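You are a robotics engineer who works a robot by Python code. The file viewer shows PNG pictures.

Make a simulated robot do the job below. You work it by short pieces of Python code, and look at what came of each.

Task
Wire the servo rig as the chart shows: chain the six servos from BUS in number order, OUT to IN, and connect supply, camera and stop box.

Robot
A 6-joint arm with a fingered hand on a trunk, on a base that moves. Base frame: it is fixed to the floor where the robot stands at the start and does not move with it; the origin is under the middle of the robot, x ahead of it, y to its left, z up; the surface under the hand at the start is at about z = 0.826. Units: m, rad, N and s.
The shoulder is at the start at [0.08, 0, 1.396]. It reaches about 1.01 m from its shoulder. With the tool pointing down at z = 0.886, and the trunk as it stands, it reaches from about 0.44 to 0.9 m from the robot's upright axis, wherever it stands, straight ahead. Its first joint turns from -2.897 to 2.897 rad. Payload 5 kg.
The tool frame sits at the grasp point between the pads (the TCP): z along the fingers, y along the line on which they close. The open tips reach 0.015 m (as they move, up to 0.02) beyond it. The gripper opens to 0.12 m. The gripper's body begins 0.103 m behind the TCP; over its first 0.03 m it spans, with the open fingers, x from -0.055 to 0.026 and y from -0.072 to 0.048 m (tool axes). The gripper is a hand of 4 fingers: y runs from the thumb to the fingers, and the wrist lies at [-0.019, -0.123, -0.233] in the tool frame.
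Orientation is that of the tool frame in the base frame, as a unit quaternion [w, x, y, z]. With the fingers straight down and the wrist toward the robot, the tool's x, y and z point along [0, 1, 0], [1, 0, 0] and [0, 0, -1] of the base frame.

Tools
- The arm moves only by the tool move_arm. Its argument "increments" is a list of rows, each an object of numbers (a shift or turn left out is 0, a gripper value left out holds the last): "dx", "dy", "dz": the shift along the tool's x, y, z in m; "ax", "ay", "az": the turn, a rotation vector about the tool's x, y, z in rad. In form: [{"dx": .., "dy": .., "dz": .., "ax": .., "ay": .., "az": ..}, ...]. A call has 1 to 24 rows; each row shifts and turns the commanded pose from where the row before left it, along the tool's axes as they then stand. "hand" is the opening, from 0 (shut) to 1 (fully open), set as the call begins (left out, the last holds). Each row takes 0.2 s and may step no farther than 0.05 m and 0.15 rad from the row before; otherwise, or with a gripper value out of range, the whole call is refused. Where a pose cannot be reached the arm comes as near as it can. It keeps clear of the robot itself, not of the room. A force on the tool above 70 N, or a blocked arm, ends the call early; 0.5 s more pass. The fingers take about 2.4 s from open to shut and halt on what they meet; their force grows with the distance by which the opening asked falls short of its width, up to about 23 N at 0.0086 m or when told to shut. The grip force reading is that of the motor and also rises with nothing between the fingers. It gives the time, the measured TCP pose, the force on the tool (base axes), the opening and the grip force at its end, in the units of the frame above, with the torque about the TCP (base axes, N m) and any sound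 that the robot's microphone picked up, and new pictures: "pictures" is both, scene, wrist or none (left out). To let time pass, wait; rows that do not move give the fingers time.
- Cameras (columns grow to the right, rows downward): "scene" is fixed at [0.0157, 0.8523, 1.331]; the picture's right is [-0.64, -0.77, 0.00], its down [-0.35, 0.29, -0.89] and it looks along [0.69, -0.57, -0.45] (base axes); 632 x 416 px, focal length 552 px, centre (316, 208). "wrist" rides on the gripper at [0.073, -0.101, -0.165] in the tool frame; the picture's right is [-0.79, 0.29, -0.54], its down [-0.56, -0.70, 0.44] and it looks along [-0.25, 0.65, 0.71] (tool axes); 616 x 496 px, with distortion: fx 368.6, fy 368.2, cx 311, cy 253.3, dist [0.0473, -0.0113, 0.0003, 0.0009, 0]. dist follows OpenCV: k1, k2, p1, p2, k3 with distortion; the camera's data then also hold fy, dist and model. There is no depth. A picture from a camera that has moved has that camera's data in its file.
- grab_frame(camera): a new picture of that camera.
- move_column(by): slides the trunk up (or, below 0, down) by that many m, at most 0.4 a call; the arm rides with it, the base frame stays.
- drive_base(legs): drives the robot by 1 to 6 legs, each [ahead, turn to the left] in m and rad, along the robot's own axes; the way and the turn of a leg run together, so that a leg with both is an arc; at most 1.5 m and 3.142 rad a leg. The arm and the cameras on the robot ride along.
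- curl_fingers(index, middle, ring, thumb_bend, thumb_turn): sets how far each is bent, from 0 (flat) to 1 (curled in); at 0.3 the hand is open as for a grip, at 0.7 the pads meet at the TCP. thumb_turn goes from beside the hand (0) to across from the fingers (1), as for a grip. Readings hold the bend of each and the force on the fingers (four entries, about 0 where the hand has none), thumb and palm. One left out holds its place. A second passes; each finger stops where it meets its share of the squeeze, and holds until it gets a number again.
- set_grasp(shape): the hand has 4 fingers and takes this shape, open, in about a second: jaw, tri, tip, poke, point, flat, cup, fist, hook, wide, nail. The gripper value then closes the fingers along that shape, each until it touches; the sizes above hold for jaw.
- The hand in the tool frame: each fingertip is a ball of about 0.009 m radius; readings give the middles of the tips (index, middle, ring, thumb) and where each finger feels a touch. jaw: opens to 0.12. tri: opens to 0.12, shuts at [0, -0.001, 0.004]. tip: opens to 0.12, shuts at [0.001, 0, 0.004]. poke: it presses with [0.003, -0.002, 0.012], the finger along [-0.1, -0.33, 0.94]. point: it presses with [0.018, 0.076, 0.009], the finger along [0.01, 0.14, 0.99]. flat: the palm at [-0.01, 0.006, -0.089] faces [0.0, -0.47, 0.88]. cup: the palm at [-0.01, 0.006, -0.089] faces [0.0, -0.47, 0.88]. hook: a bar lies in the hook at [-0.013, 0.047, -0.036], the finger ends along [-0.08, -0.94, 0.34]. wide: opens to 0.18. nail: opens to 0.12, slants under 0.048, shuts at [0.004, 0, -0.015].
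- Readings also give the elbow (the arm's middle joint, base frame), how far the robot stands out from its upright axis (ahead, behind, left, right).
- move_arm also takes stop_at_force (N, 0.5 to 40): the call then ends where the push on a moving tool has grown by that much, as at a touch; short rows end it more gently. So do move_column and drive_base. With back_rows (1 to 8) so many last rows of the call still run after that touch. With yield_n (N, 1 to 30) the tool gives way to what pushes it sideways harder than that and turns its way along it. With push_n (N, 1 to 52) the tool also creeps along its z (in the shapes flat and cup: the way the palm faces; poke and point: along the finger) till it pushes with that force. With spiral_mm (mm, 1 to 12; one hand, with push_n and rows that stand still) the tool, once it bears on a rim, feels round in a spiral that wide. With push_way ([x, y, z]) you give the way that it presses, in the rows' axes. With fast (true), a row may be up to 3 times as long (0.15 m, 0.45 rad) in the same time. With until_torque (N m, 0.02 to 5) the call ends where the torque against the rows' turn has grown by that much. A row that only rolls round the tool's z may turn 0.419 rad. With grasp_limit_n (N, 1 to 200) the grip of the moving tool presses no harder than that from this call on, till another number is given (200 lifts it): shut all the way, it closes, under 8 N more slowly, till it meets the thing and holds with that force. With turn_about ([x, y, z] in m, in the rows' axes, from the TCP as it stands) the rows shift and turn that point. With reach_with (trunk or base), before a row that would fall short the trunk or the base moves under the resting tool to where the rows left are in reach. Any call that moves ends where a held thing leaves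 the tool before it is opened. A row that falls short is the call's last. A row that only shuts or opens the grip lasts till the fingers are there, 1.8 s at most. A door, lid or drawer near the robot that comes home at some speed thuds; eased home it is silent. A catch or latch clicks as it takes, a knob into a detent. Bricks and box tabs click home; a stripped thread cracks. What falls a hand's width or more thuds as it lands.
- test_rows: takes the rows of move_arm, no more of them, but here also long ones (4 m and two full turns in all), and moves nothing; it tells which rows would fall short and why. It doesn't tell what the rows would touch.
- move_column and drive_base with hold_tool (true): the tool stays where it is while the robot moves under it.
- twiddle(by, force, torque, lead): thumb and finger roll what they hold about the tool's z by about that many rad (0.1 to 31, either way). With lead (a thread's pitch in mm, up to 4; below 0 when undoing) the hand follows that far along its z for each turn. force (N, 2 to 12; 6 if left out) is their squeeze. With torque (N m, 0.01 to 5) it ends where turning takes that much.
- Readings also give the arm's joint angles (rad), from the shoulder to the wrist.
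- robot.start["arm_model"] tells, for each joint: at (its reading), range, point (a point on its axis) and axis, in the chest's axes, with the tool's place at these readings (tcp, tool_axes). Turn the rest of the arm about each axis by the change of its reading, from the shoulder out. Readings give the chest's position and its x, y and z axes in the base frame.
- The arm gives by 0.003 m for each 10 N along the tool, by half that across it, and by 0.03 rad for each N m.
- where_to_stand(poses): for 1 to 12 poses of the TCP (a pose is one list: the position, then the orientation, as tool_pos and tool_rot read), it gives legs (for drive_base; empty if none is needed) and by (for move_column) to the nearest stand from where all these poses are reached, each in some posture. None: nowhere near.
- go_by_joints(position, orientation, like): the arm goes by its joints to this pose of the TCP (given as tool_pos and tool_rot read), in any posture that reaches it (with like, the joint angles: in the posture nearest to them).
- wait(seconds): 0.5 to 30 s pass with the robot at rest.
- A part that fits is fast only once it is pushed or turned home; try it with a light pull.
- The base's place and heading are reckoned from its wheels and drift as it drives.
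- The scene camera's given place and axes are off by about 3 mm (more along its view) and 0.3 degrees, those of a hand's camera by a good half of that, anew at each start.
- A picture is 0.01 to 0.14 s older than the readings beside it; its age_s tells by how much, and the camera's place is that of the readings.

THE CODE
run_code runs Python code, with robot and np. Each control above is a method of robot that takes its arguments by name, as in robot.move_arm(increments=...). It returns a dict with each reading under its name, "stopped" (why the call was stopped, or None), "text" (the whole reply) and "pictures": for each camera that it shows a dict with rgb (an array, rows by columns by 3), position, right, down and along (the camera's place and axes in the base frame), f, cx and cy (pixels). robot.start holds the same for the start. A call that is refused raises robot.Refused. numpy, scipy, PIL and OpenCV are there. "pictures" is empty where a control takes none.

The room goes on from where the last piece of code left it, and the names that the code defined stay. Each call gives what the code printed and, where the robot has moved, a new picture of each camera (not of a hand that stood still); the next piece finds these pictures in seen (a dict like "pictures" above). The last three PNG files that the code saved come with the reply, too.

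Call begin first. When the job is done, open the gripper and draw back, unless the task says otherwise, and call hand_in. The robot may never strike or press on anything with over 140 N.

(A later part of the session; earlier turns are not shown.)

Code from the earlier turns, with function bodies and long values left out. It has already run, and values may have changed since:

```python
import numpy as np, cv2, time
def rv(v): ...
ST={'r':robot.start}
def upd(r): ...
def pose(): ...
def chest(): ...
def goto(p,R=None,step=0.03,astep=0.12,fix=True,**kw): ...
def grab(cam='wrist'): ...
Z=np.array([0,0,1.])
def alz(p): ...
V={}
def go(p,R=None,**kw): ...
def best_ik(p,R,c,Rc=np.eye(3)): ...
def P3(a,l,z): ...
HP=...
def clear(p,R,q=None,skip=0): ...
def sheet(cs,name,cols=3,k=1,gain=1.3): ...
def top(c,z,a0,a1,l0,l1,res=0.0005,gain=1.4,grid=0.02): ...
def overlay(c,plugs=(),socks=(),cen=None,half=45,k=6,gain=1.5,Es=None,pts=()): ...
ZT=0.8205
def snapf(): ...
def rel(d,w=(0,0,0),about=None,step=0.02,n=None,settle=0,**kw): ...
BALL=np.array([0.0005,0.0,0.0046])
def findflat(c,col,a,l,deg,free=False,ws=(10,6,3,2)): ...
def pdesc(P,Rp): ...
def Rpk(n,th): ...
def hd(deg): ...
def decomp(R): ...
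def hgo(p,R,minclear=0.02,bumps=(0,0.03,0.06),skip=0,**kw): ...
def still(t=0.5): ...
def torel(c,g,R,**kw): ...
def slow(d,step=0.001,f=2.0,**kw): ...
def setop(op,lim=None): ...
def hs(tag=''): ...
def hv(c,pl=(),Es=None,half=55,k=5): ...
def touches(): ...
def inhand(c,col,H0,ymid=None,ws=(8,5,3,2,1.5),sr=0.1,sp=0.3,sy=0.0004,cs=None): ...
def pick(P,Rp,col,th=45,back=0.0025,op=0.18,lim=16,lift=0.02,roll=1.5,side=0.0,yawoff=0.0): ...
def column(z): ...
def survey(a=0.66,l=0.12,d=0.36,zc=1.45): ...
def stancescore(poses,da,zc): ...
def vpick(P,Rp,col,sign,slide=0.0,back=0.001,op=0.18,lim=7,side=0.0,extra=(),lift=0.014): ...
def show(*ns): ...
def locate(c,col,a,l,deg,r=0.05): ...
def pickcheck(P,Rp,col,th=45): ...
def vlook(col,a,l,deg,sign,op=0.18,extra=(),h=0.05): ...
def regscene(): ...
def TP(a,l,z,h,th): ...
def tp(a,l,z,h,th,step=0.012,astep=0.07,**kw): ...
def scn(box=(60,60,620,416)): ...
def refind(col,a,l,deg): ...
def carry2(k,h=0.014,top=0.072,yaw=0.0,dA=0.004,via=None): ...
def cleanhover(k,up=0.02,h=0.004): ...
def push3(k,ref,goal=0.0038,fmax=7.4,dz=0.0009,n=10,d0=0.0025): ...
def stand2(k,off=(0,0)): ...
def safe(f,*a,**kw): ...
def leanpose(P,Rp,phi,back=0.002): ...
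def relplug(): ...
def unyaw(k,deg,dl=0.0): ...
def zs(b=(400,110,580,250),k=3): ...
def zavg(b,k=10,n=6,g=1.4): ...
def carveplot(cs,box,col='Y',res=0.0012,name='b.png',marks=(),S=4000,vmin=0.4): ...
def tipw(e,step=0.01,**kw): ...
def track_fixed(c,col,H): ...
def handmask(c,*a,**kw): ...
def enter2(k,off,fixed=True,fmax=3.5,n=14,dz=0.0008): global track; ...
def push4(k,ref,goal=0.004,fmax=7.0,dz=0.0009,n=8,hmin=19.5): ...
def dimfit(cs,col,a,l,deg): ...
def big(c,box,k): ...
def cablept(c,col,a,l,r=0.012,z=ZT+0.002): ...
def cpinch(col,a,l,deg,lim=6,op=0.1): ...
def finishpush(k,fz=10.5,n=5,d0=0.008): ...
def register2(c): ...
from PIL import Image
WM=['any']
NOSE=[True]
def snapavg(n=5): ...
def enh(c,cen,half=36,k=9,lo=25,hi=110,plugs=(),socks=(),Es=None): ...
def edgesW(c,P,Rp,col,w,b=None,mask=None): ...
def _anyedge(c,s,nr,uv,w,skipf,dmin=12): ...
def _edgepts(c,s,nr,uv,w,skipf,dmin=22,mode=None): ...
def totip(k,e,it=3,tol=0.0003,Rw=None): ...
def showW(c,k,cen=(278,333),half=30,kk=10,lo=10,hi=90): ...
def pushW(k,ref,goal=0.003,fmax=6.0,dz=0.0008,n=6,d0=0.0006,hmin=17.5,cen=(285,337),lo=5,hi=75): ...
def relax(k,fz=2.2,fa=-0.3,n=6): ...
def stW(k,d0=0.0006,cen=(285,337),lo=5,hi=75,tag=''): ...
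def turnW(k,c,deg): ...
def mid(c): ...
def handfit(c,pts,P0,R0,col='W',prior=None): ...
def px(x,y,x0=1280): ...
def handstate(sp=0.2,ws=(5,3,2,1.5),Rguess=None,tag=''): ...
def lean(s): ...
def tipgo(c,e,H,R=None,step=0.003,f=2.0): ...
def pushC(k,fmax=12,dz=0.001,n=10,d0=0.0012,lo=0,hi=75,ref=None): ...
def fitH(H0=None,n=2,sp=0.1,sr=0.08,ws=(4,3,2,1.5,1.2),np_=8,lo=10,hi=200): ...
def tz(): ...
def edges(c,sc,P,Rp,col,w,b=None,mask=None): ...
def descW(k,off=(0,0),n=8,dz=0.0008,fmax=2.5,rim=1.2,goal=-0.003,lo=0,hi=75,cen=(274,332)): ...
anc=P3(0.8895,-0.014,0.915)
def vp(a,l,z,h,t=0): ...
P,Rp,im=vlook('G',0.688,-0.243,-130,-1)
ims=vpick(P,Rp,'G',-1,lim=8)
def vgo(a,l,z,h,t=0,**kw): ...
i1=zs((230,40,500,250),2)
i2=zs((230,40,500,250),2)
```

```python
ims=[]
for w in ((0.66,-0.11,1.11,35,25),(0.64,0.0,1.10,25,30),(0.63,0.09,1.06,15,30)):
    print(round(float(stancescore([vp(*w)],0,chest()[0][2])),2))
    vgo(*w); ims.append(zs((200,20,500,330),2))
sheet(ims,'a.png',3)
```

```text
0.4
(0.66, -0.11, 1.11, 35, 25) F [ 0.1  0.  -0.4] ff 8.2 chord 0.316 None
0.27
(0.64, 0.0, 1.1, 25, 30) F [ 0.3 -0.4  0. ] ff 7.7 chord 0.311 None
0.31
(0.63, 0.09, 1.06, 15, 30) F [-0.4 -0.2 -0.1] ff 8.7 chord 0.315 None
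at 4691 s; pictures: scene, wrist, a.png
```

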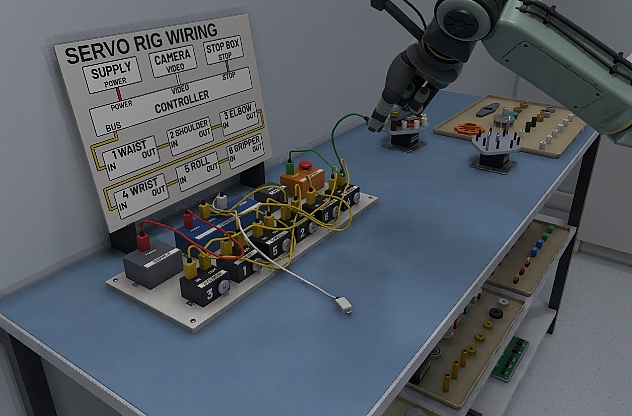

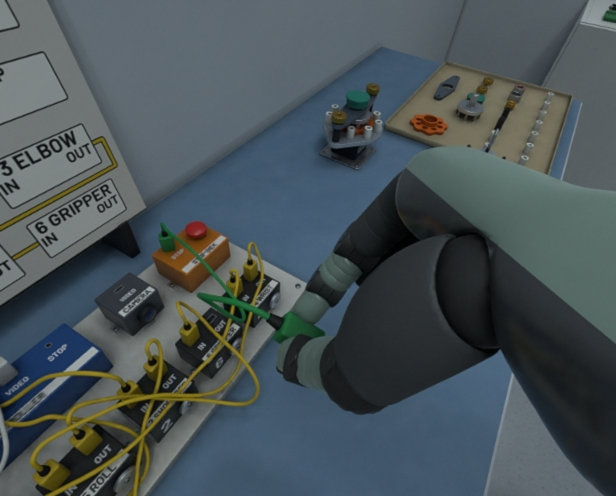

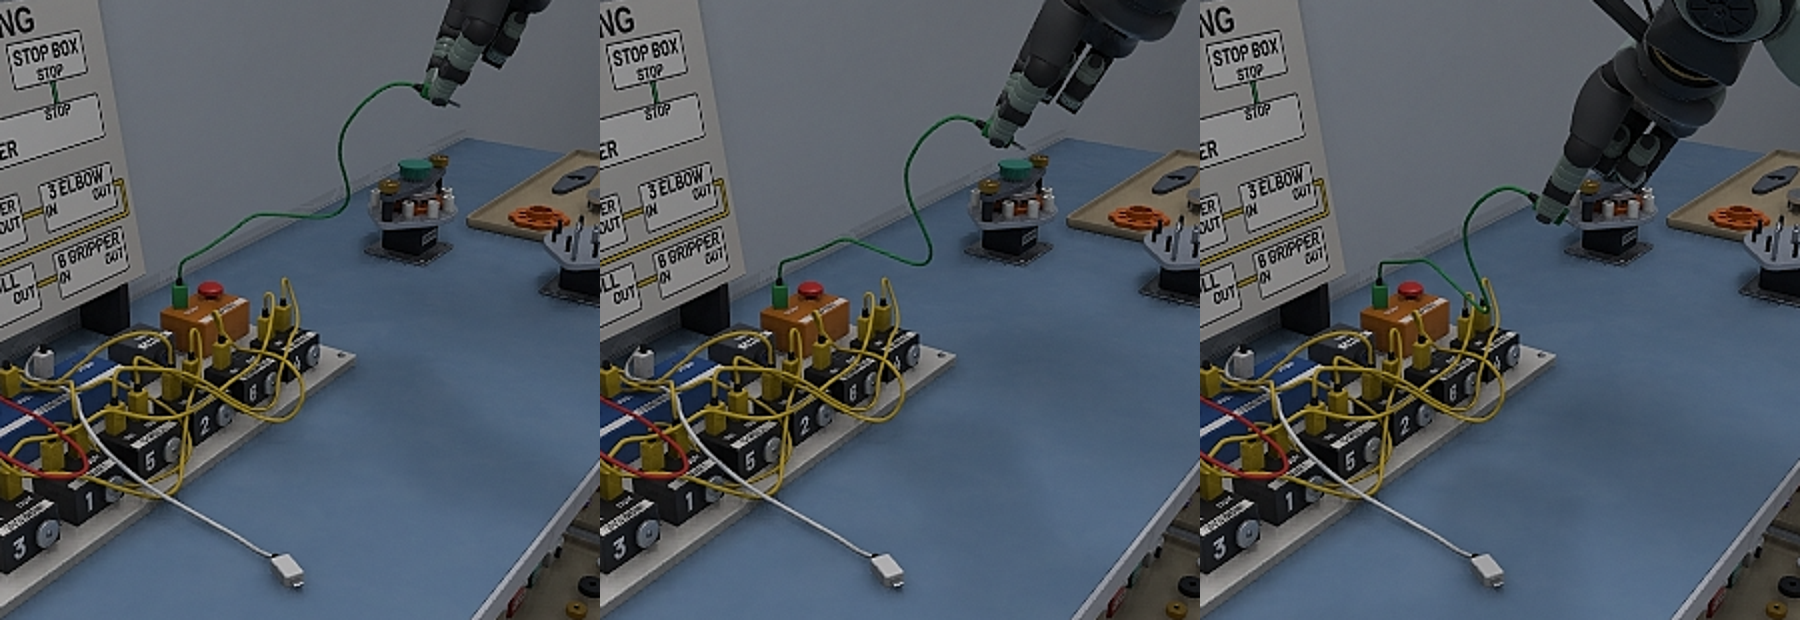

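```python
ims=[]
for w in ((0.60,0.135,0.99,10,28),(0.595,0.15,0.91,-5,18),(0.595,0.152,0.855,-15,5)):
    s=float(stancescore([vp(*w)],0,chest()[0][2])); print(round(s,2))
    if s<0.08: break
    vgo(*w); ims.append(zs((200,80,500,330),2))
sheet(ims,'a.png',3)
```

```text
0.27
(0.6, 0.135, 0.99, 10, 28) F [ 0.1 -0.  -0. ] ff 8.3 chord 0.334 None
0.14
(0.595, 0.15, 0.91, -5, 18) F [-0.   0.2 -0.2] ff 7.9 chord 0.337 None
0.13
(0.595, 0.152, 0.855, -15, 5) F [-0.3  0.3  0.1] ff 8.3 chord 0.343 None
at 4700 s; pictures: scene, wrist, a.png
```

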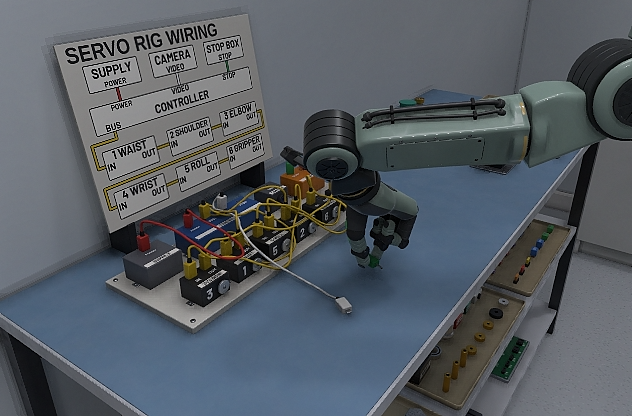

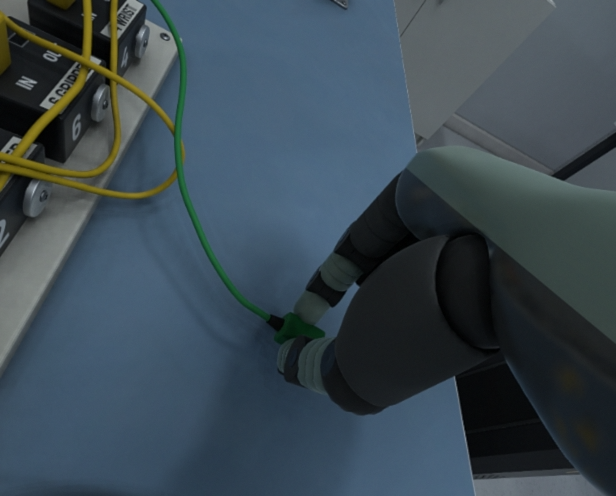

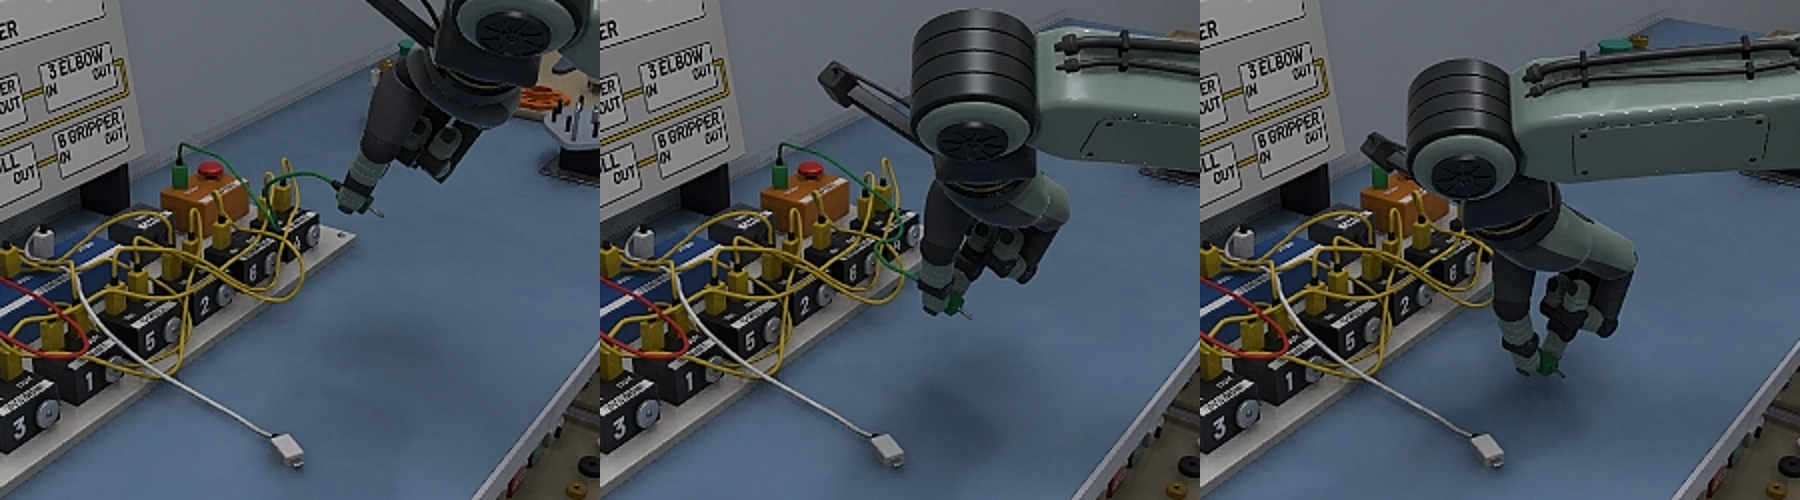

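```python
w=(0.595,0.152,0.842,-26,0); print(stancescore([vp(*w)],0,chest()[0][2]),stancescore([vp(0.595,0.152,0.87,-26,0)],0,chest()[0][2]))
vgo(*w)
c=snapf(); im0=hv(c,k=4)
z=(pose()[0]+pose()[1]@BALL)[2]-ZT; rel(-(z-0.015)*Z,step=0.004)
slow(-0.009*Z,0.001,1.5); hs('down'); setop(0.19); still(); im1=hv(snapf(),k=4); rel(0.025*Z,step=0.008); ST['tether']=False
still(); c=snapf(); P,Rp,info=locate(c,'G',0.595,0.152,150,r=0.035)
sheet([im0,im1,overlay(c,[(P,Rp,'G')],half=55,k=4)],'a.png',3)
```

```text
0.13396999459289205 0.03273543527883538
(0.595, 0.152, 0.842, -26, 0) F [ 0.8 -0.  -0.3] ff 8.0 chord 0.346 None
STOPPED: stopped in row 7: the force on the tool changed by as much as was asked; th
down z 0.8357 F [ 0.5 -0.3  0.8] ff [8.6, 0.0, 0.0, 7.9] w 0.0121 tips [0.0023, 0.015, 0.0048] [0.0012, -0.0154, 0.0029] ['touch: [[0.0017, 0.0089, 0.0059], -, -, [0.0019, -0.0072, 0.0028]]']
found A 0.5972 L 0.1527 z 0.8264 deg 154.7 47 0.05 1.0
at 4708 s; pictures: scene, wrist, a.png
```

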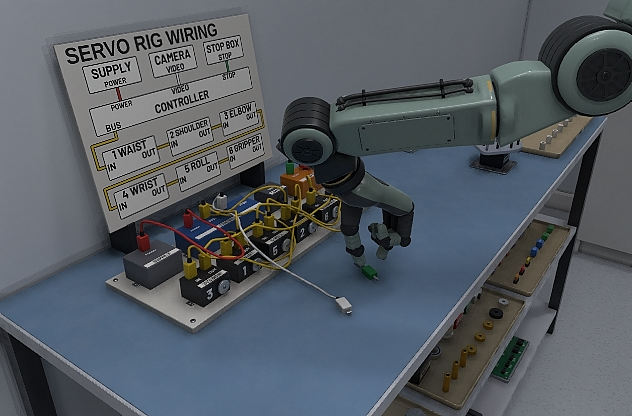

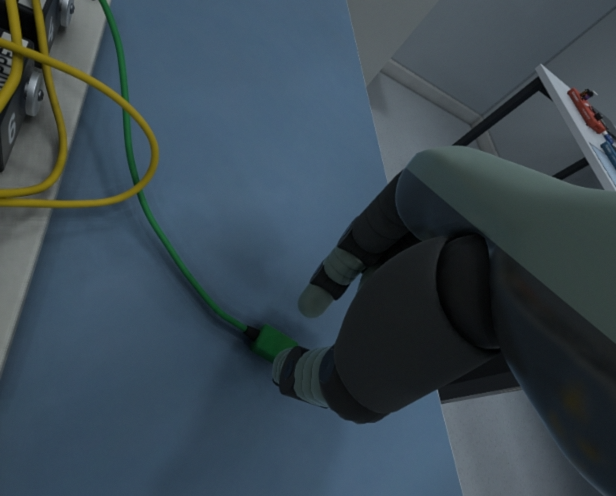

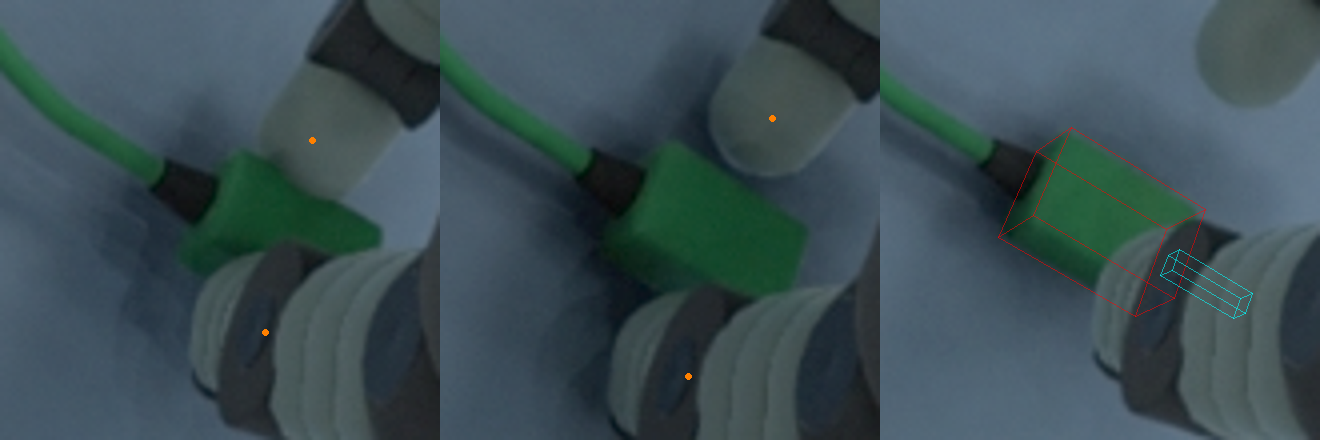

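```python
GP=(P,Rp)
hgo(*vp(0.60,0.15,0.875,0,5),minclear=0.01,bumps=(0,)); hgo(*vp(0.62,0.14,0.93,60,5),minclear=0.01,bumps=(0,))
c=survey(a=0.70,l=0.16,d=0.37,zc=1.5); V['s1']=c
top(c,0.88,0.56,0.96,-0.12,0.42,res=0.0004).save('a.png')
```

```text
loc [-0.6  0.9 -0.6] rot [0.4 0.3 1.5] sd [0.17 0.17 0.22] n 24 med err 0.06 max 0.30
at 4715 s; pictures: scene, wrist, a.png
```

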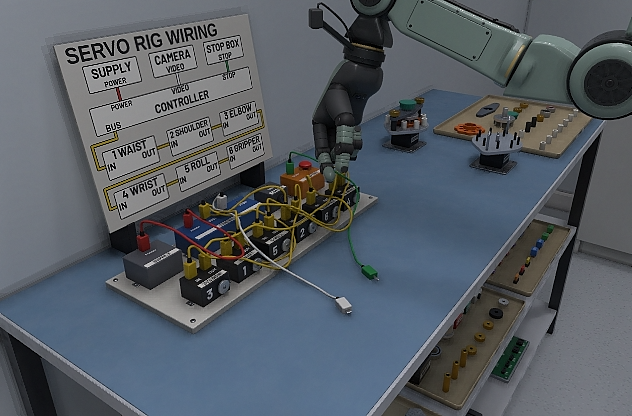

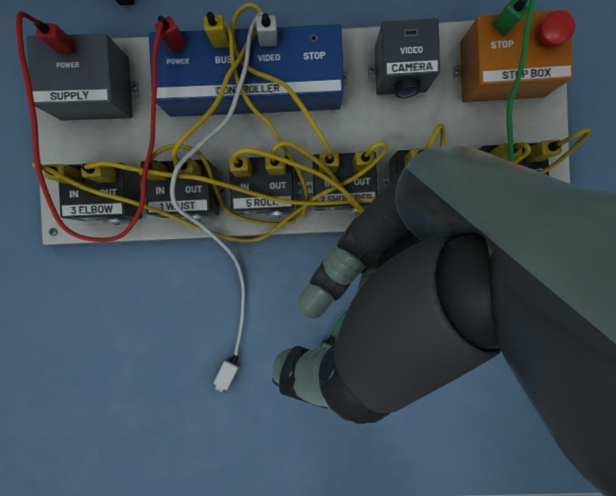

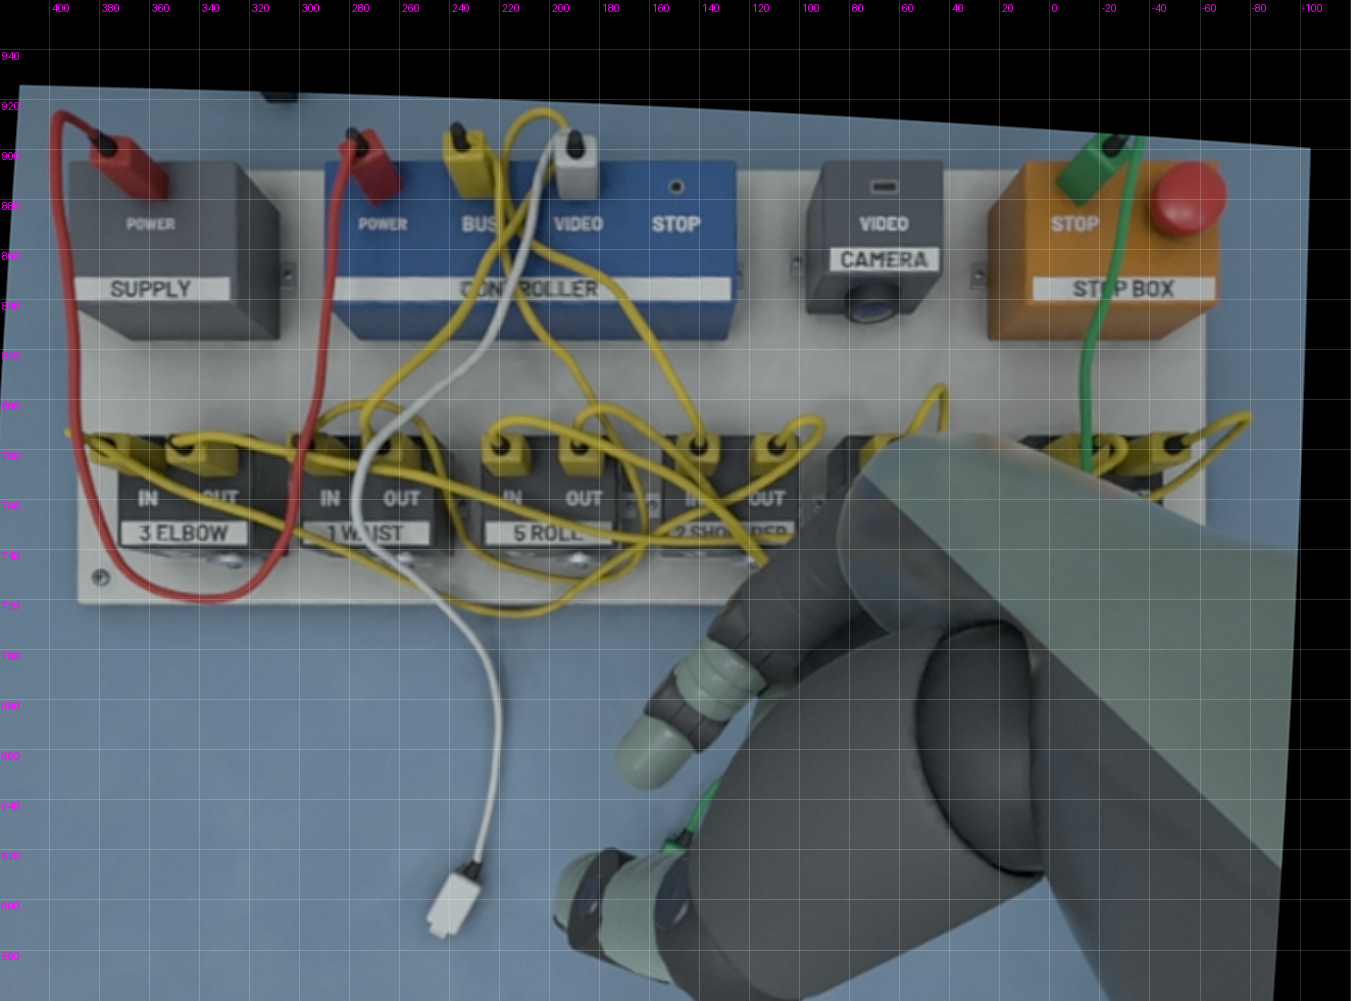

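```python
WM[0]='blue'; NOSE[0]=False
Pw,Rw_,info=findflat(c,'W',0.583,0.252,151); print(pdesc(Pw,Rw_),info['n'],info['med'])
def tp_(a,l,z,h,t,back=0.004): R=Rpk(hd(h),np.radians(t)); return P3(a,l,z)-hd(h)*back-R@BALL,R
for t in (47,42):
  for da in (0,-0.05):
    for zc in (1.32,1.36,1.40,1.44):
        out=[]
        for ps in (tp_(0.583,0.252,0.8303,151,t),tp_(0.583+0.04,0.252-0.022,0.905,151,t),tp_(0.597,0.153,0.838,155,t),tp_(0.597,0.153,0.87,155,t)):
            cc,Rc=chest(); cc=cc+da*Rc[:,0]; cc[2]=zc; m,q=best_ik(*ps,cc,Rc); out.append((round(float(stancescore([ps],da,zc)),2)))
        print(t,da,zc,out,q.round(2))
show('best_ik'); show('margin')
```

```text
A 0.5831 L 0.2513 z 0.8263 deg 150.7 37 0.09735259289014483
47 0 1.32 [0.21, 0.13, 0.06, 0.01] [ 0.07  0.56  0.    1.19  1.02 -2.   -0.58]
47 0 1.36 [0.3, 0.18, 0.13, 0.07] [ 0.07  0.56  0.    1.07  0.97 -1.94 -0.68]
47 0 1.4 [0.37, 0.25, 0.22, 0.14] [ 0.07  0.58  0.    0.93  0.94 -1.86 -0.8 ]
47 0 1.44 [0.47, 0.33, 0.31, 0.24] [ 0.07  0.62  0.    0.73  0.91 -1.77 -0.92]
47 -0.05 1.32 [0.29, 0.19, 0.15, 0.08] [ 0.06  0.73  0.    0.89  0.97 -1.92 -0.7 ]
47 -0.05 1.36 [0.37, 0.26, 0.26, 0.16] [ 0.06  0.75  0.    0.73  0.93 -1.84 -0.82]
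47 -0.05 1.4 [0.31, 0.36, -0.01, 0.29] [ 0.06  0.83  0.    0.44  0.9  -1.72 -0.98]
47 -0.05 1.44 [-0.02, -0.01, -0.04, -0.02] [ 0.06  0.97  0.    0.03  0.87 -1.55 -1.19]
42 0 1.32 [0.16, 0.13, 0.07, 0.01] [ 0.06  0.53  0.    1.29  0.98 -1.99 -0.59]
42 0 1.36 [0.31, 0.19, 0.14, 0.08] [ 0.06  0.52  0.    1.19  0.94 -1.93 -0.69]
42 0 1.4 [0.38, 0.26, 0.22, 0.15] [ 0.06  0.53  0.    1.06  0.91 -1.86 -0.79]
42 0 1.44 [0.47, 0.33, 0.32, 0.24] [ 0.06  0.55  0.    0.9   0.88 -1.77 -0.9 ]
42 -0.05 1.32 [0.29, 0.19, 0.14, 0.08] [ 0.05  0.68  0.    1.02  0.94 -1.92 -0.69]
42 -0.05 1.36 [0.37, 0.26, 0.23, 0.16] [ 0.05  0.69  0.    0.89  0.91 -1.85 -0.79]
42 -0.05 1.4 [0.46, 0.34, 0.34, 0.25] [ 0.05  0.72  0.    0.72  0.88 -1.76 -0.91]
42 -0.05 1.44 [0.16, 0.39, -0.02, 0.24] [ 0.05  0.82  0.    0.39  0.86 -1.61 -1.08]
Traceback (most recent call last):
  File "code451", line 12, in <module>
    show('best_ik'); show('margin')
    ~~~~^^^^^^^^^^^
  File "code96", line 19, in show
    print('#',DD[n][0]); print(DD[n][1])
              ~~^^^
KeyError: 'best_ik'
at 4715 s; pictures: none, as the robot has not moved
```

```python
column(1.43)
pickcheck(Pw,Rw_,'W',45)
ims=pick(Pw,Rw_,'W',th=45,back=0.004,lim=7,lift=0.02); ST['tether']=True
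print(ST['r']['finger forces'])
sheet(ims,'a.png',2)
```

```text
chest z 1.4332 [-0.108, 0.487, 0.0, 1.648, 0.278, -2.007, 0.894]
clear 0.0249 (3, 8) 0.0216 (3, 8) reach [-0.02, 0.37, 0.42]
pre A 0.5838 L 0.2512 z 0.8262 deg 150.4 35 0.12 0.86
STOPPED: stopped in row 7: the force on the tool changed by as much as was asked; th
press z 0.8359 F [ 0.5 -0.3  3.5] ff [1.0, 0.0, 0.0, 2.2] w 0.0202 tips [0.0009, 0.0195, 0.0052] [-0.0005, -0.0198, 0.0044] ['touch: [[-0.0048, 0.0208, 0.0137], -, -, [-0.0074, -0.0232, 0.015]]']
held z 0.8568 F [-0.1 -0.2  0. ] ff [2.9, 0.0, 0.0, 2.8] w 0.012 tips [0.0022, 0.0155, 0.0049] [-0.0002, -0.0156, 0.0041] ['touch: [[0.001, 0.0077, 0.0055], -, -, [-0.0001, -0.0068, 0.0043]]']
in hand: centre [-0.   0.9 11.8] pitch 47.4 w [-0.103 -0.994  0.02 ] pinch at(n,w,t) [-5.  -0.   5.3] n=21 med 0.06 inl 0.86
[2.8, 0.0, 0.2, 0.0, 2.7, 0.0]
at 4734 s; pictures: scene, wrist, a.png
```

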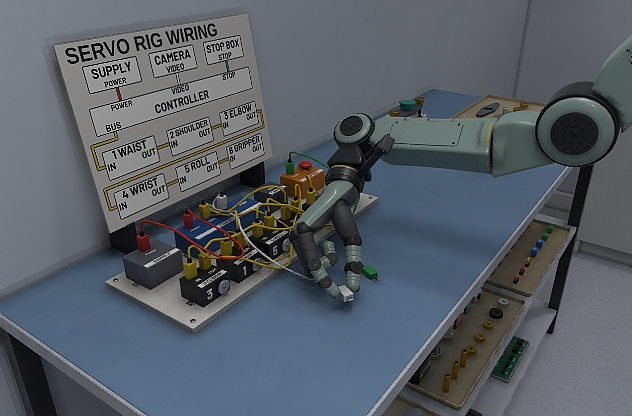

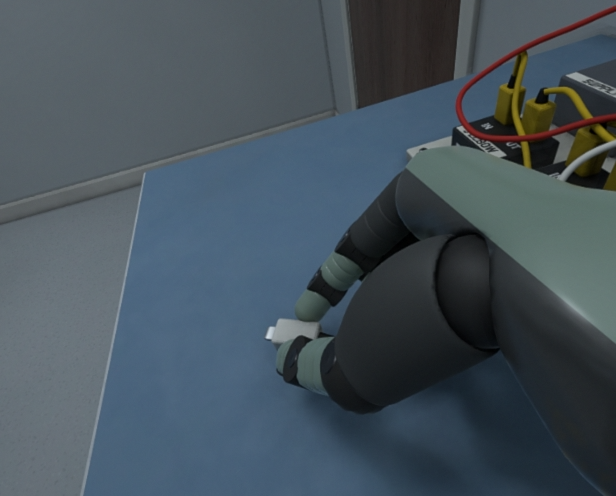

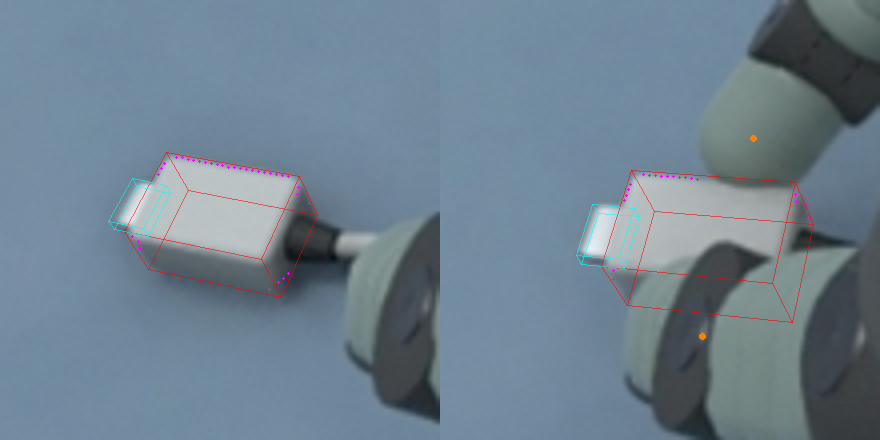

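```python
n=hd(155)
p,R=tp_(0.597+0.024,0.153-0.011,ZT+0.042,155,45)
print(clear(p,R,None,6),stancescore([(p,R)],0,chest()[0][2]))
p0,R0=pose(); go(p0+0.011*Z,step=0.004)
p1,R1=tp_(0.597,0.195,ZT+0.042,153,45); goto(p1,R1,step=0.005); F=still(); pinch(1,True); print(alz(F).round(1),ST['r']['finger forces'])
i1=zs((200,160,440,340),3)
goto(p,R,step=0.005); F=still(); pinch(1,True); print(alz(F).round(1),ST['r']['finger forces'])
c=snapavg(4); P,Rp,info=findflat(c,'G',0.597,0.153,155,ws=(6,3,2)); print(pdesc(P,Rp),info['n'],info['med'])
sheet([i1,overlay(c,[(P,Rp,'G')],half=90,k=3)],'a.png',2)
```

```text
(0.02382853369171061, (3, 8)) 0.29003522598381704
[-0.   0.2 -0.2] [2.7, 0.0, 0.0, 0.0, 2.7, 0.1]
[0.  0.1 0. ] [2.8, 0.0, 0.0, 0.0, 2.8, 0.1]
A 0.5984 L 0.1508 z 0.8264 deg 153.6 50 0.0629509100469701
at 4742 s; pictures: scene, wrist, a.png
```

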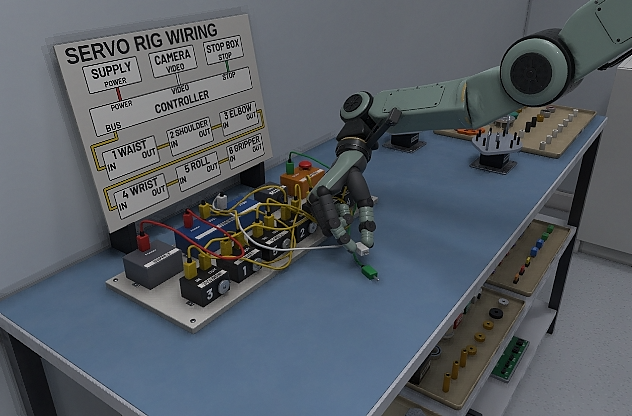

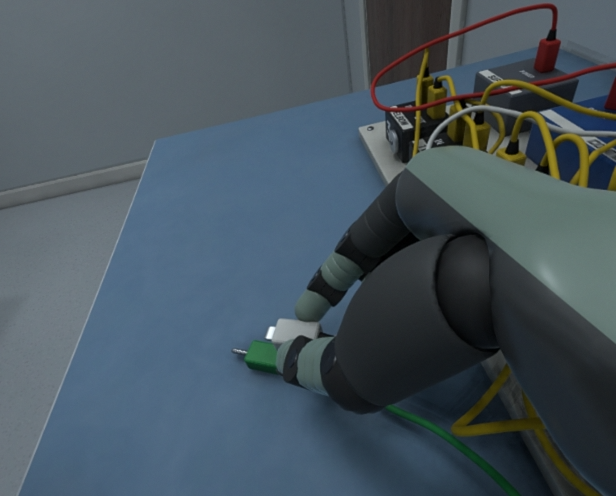

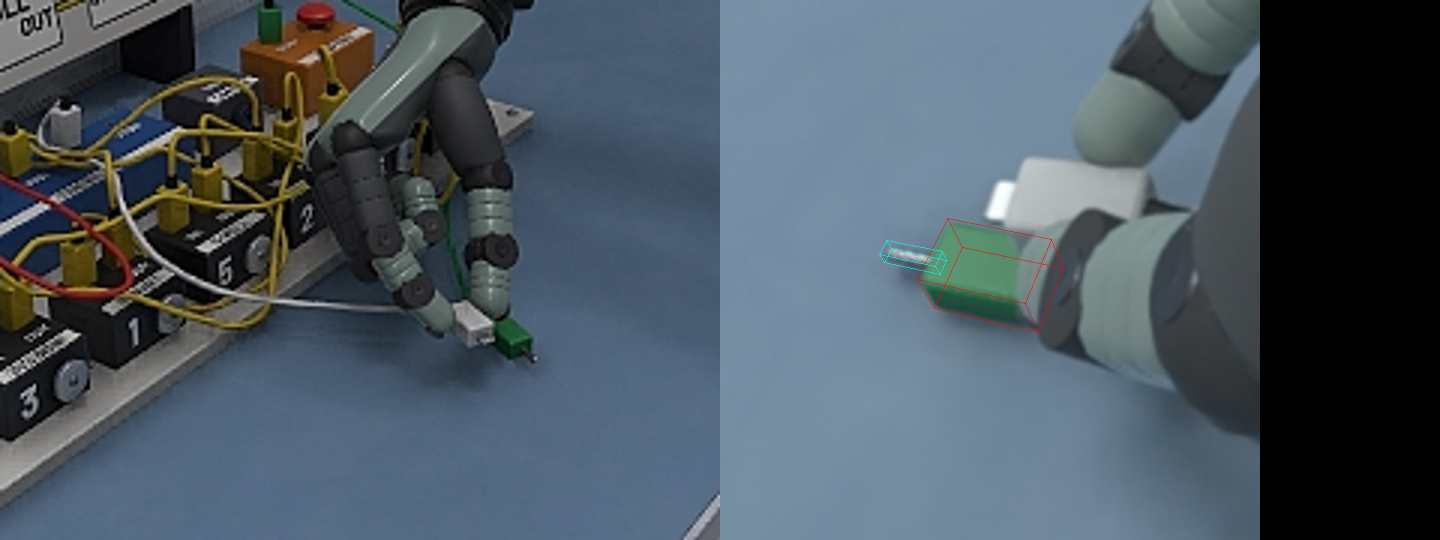

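```python
GP=(P,Rp); ym=pinch(6,True); c=snapavg(4)
H,info=inhand(c,'W',ST['H'],ymid=ym,sy=0.00015,sp=0.06,ws=(4,3,2,1.5)); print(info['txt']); ST['H']=H
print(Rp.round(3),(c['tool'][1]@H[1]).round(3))
tgt=GP[0]+GP[1][:,0]*0.003+Z*(0.0119/2+0.0117/2+0.004)
R=GP[1]@H[1].T; g=tgt-R@H[0]
print(decomp(R),stancescore([(g,R)],0,chest()[0][2]),clear(g,R,None,6))
show('torel')
torel(c,g+0.012*Z,R,step=0.004,settle=1); still(); c=snapavg(4); i0=hv(c,k=4)
torel(c,g,R,step=0.003,settle=1,stop_at_force=2); F=still(); c=snapavg(4); print(alz(F),alz(c['tool'][0]-g))
Hw=(c['tool'][0]+c['tool'][1]@H[0],c['tool'][1]@H[1])
sheet([i0,enh(c,(288,345),half=45,k=7,lo=10,hi=180,plugs=[(*GP,'G'),(*Hw,'W')]),zs((320,220,410,300),7)],'a.png',3)
```

```text
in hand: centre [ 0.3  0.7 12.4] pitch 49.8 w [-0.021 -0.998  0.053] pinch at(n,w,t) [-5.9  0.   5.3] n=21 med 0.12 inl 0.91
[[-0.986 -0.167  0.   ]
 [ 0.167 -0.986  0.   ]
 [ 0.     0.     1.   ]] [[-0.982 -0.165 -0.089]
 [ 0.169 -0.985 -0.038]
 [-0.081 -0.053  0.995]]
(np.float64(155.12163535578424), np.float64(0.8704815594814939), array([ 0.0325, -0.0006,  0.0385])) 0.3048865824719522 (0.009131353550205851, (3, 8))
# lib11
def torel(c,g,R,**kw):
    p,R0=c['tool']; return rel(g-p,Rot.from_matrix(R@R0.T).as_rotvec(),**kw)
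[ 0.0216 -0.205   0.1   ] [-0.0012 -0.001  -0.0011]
at 4748 s; pictures: scene, wrist, a.png
```

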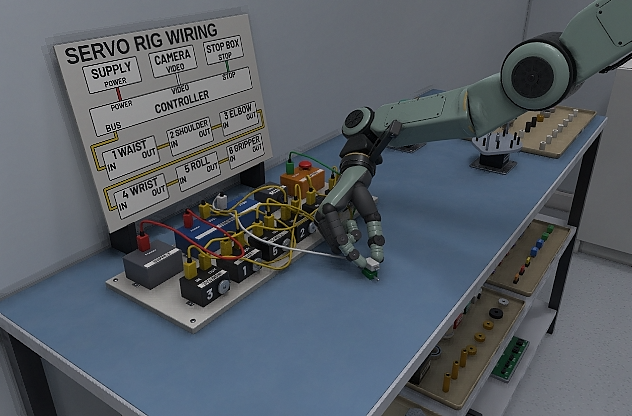

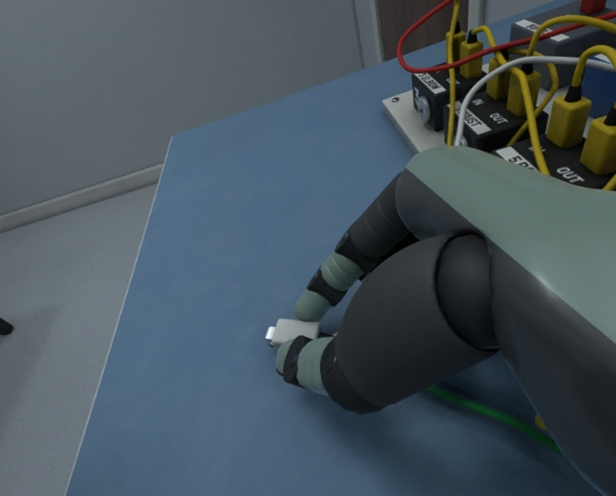

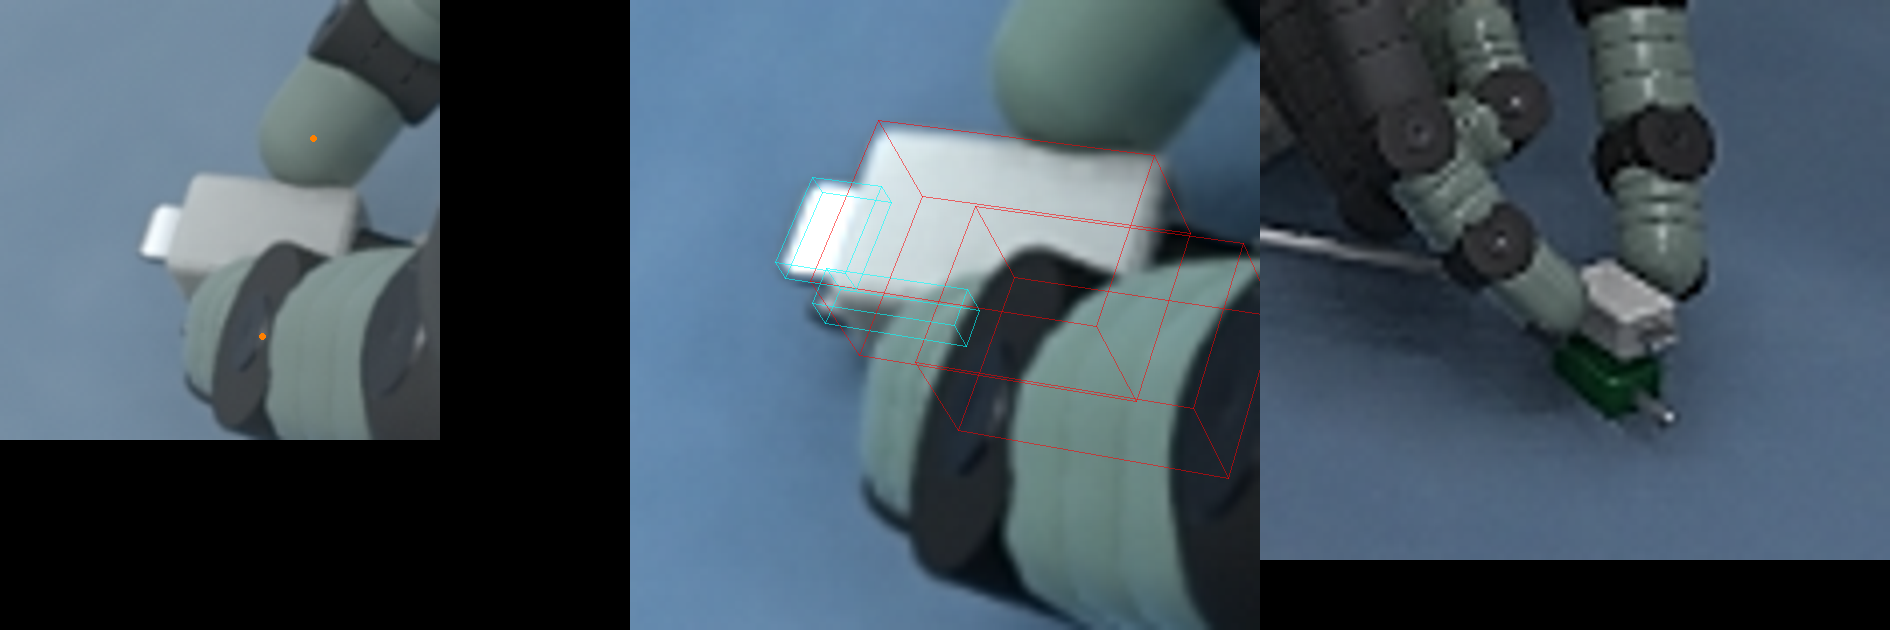

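```python
n=GP[1][:,0]; w=GP[1][:,1]
R=rv(n*np.radians(1.5))@Rpk(hd(155),np.radians(46))
ym=pinch(4,True)
def rel_ped():
    p,Rt=pose(); m=p+Rt@np.mean(ST['tch'],axis=(0,1)); return GP[1].T@(m-GP[0])*1000
for i in range(2):
    c=snapf(); B=GP[0]-n*0.002+Z*(0.0119/2+0.0117/2+0.0053+0.0025); torel(c,B-R@ym,R,step=0.002,settle=1); still(); print(rel_ped().round(1))
ims=[]
for i in range(7):
    rel(-0.0008*Z,n=2,settle=1); F=still(); pinch(1); print(rel_ped().round(1),alz(F).round(1),ST['r']['finger forces'][0],ST['r']['finger forces'][4])
    if F[2]>0.9: break
c=snapavg(4)
sheet([enh(c,(288,345),half=45,k=7,lo=10,hi=180),zs((320,220,410,300),7)],'a.png',2)
```

```text
[-0.6 -2.2 19.4]
[-1.  -2.  20.5]
[-0.8 -2.1 20.7] [-0.3 -0.1 -0.1] 2.9 2.9
[-0.8 -1.8 20.4] [-0.1 -0.1  0.3] 2.8 2.8
[ 0.1 -1.7 17.5] [ 0.2 -0.3 -0.2] 2.9 2.8
[-0.7 -2.5 16.2] [ 0.1 -0.3  1.1] 3.0 2.8
at 4758 s; pictures: scene, wrist, a.png
```

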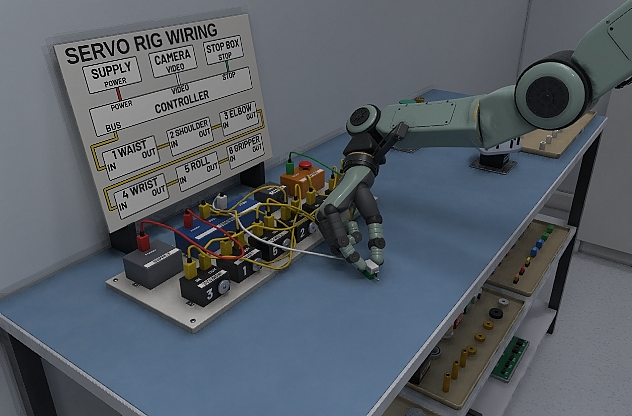

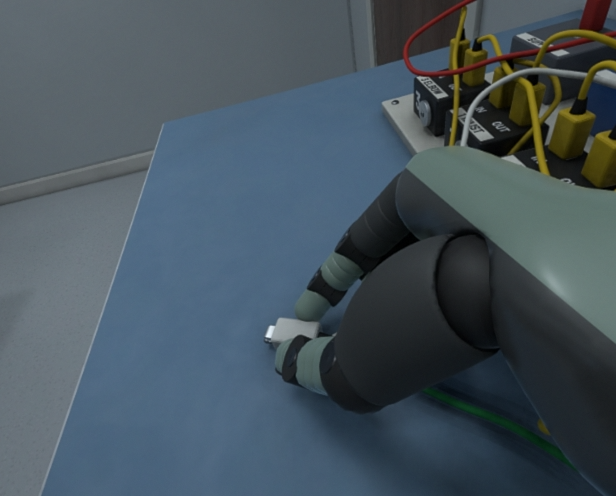

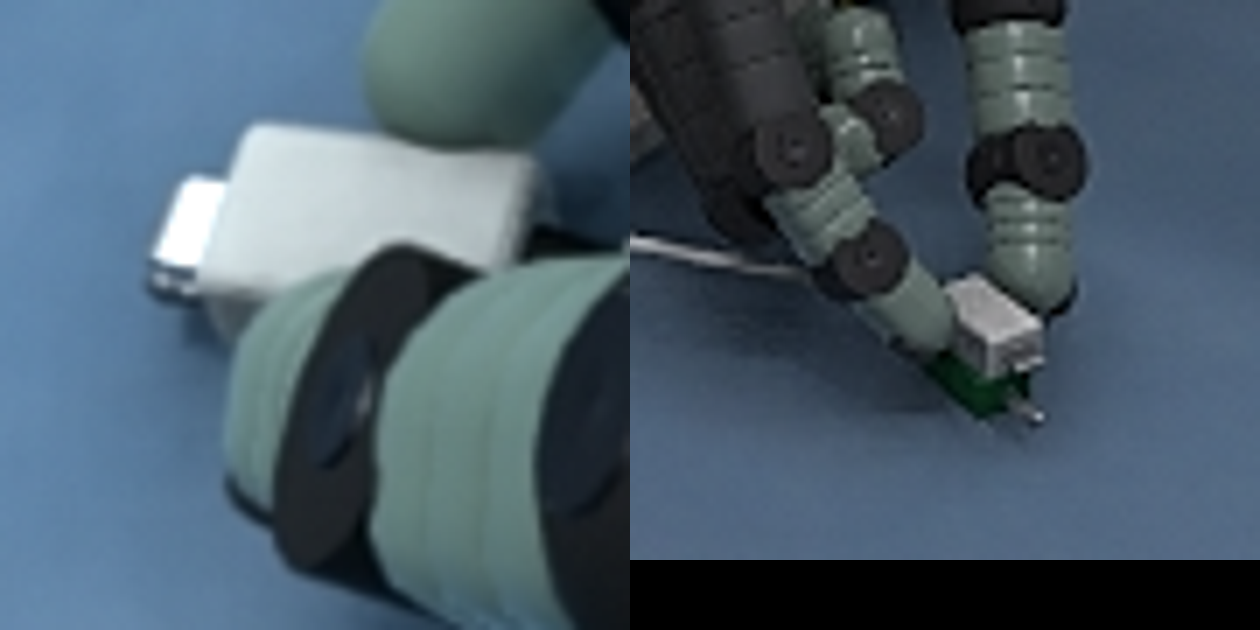

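```python
c=snapavg(4); print(alz(c['tool'][0]-pose()[0])*1000)
show('snapf'); show('pose'); 
m=np.mean(ST['tch'],axis=(0,1)); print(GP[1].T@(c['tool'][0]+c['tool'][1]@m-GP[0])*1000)
H,info=inhand(c,'W',ST['H'],ymid=m,sy=0.00015,sp=0.06,ws=(4,3,2,1.5)); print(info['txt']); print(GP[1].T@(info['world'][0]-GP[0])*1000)
im=np.mean([grab('scene')['rgb'] for i in range(6)],axis=0)
a=Image.fromarray(np.clip((im/255.)**0.7*300,0,255).astype(np.uint8)).crop((345,245,395,295)).resize((800,800),Image.BICUBIC)
sheet([enh(c,(288,345),half=45,k=8,lo=10,hi=180,plugs=[(*GP,'G')]),a],'a.png',2)
```

```text
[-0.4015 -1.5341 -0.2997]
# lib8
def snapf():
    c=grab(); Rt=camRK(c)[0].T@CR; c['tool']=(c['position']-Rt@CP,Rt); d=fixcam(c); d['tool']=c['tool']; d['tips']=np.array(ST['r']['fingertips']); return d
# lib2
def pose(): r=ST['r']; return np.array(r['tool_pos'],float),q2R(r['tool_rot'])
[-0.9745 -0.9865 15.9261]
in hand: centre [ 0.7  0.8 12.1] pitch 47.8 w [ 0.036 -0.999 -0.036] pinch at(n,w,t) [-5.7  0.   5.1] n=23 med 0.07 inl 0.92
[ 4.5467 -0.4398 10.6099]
at 4758 s; pictures: a.png
```

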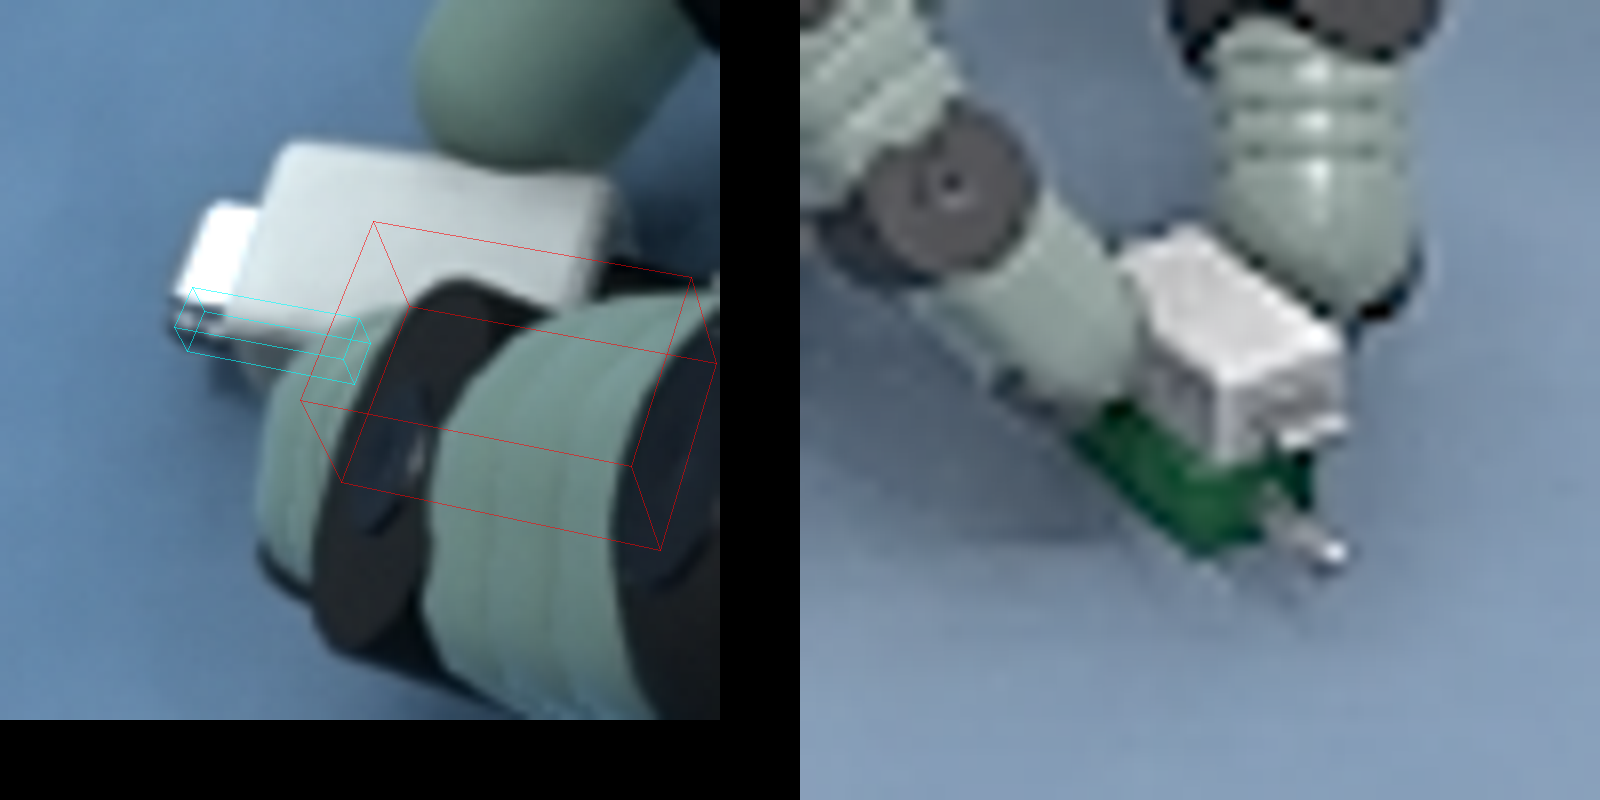

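```python
def ped(tag=''):
    F=still(); r=ST['r']; c=snapavg(3); t=touches(); tp=np.array(r['fingertips']); mm=(tp[0]+tp[3])/2
    e=GP[1].T@(c['tool'][0]+c['tool'][1]@BALL-GP[0])*1000
    print(tag,'ball',e.round(1),'F(n,w,z)',(GP[1].T@F).round(1),'ff',r['finger forces'][0],r['finger forces'][4],'w',r['gripper_width'],t[0],t[3])
    return F,e,enh(c,(288,340),half=40,k=6,lo=10,hi=180)
upd(robot.move_arm(increments=[{}],grasp_limit_n=1.5)); ims=[]
F,e,im=ped('eased'); ims.append(im)
for i in range(5):
    rel(-0.001*Z,n=2,settle=1); F,e,im=ped(); ims.append(im)
    if F[2]>5 or e[2]<12.0: break
sheet(ims,'a.png',3)
```

```text
eased ball [-0.9  0.1 15.7] F(n,w,z) [ 0.3 -0.3  1.4] ff 2.6 2.5 w 0.0132 [0.0021, 0.008, 0.0051] [0.0012, -0.0076, 0.0053]
 ball [-0.9 -0.3 14.6] F(n,w,z) [ 0.1 -0.3  1.4] ff 1.9 2.0 w 0.0128 [0.0014, 0.0087, 0.0053] [0.0007, -0.0088, 0.0039]
 ball [-2.3  0.6 14. ] F(n,w,z) [ 0.  -0.5  2.2] ff 2.0 1.8 w 0.0128 [0.0026, 0.0082, 0.0052] [0.0011, -0.0084, 0.0034]
 ball [-1.   0.3 12.9] F(n,w,z) [0.2 0.2 1.8] ff 2.1 1.8 w 0.0128 [0.0015, 0.0077, 0.0049] [0.0004, -0.0083, 0.0035]
 ball [-2.4 -0.2 13.6] F(n,w,z) [ 0.6 -0.2  2.6] ff 2.0 1.8 w 0.0128 [0.0023, 0.0082, 0.0051] [0.0003, -0.0083, 0.0036]
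 ball [-2.1 -0.  11.5] F(n,w,z) [0.2 0.1 2. ] ff 2.0 1.9 w 0.0128 [0.0029, 0.0079, 0.0043] [0.0015, -0.0079, 0.0034]
at 4765 s; pictures: scene, wrist, a.png
```

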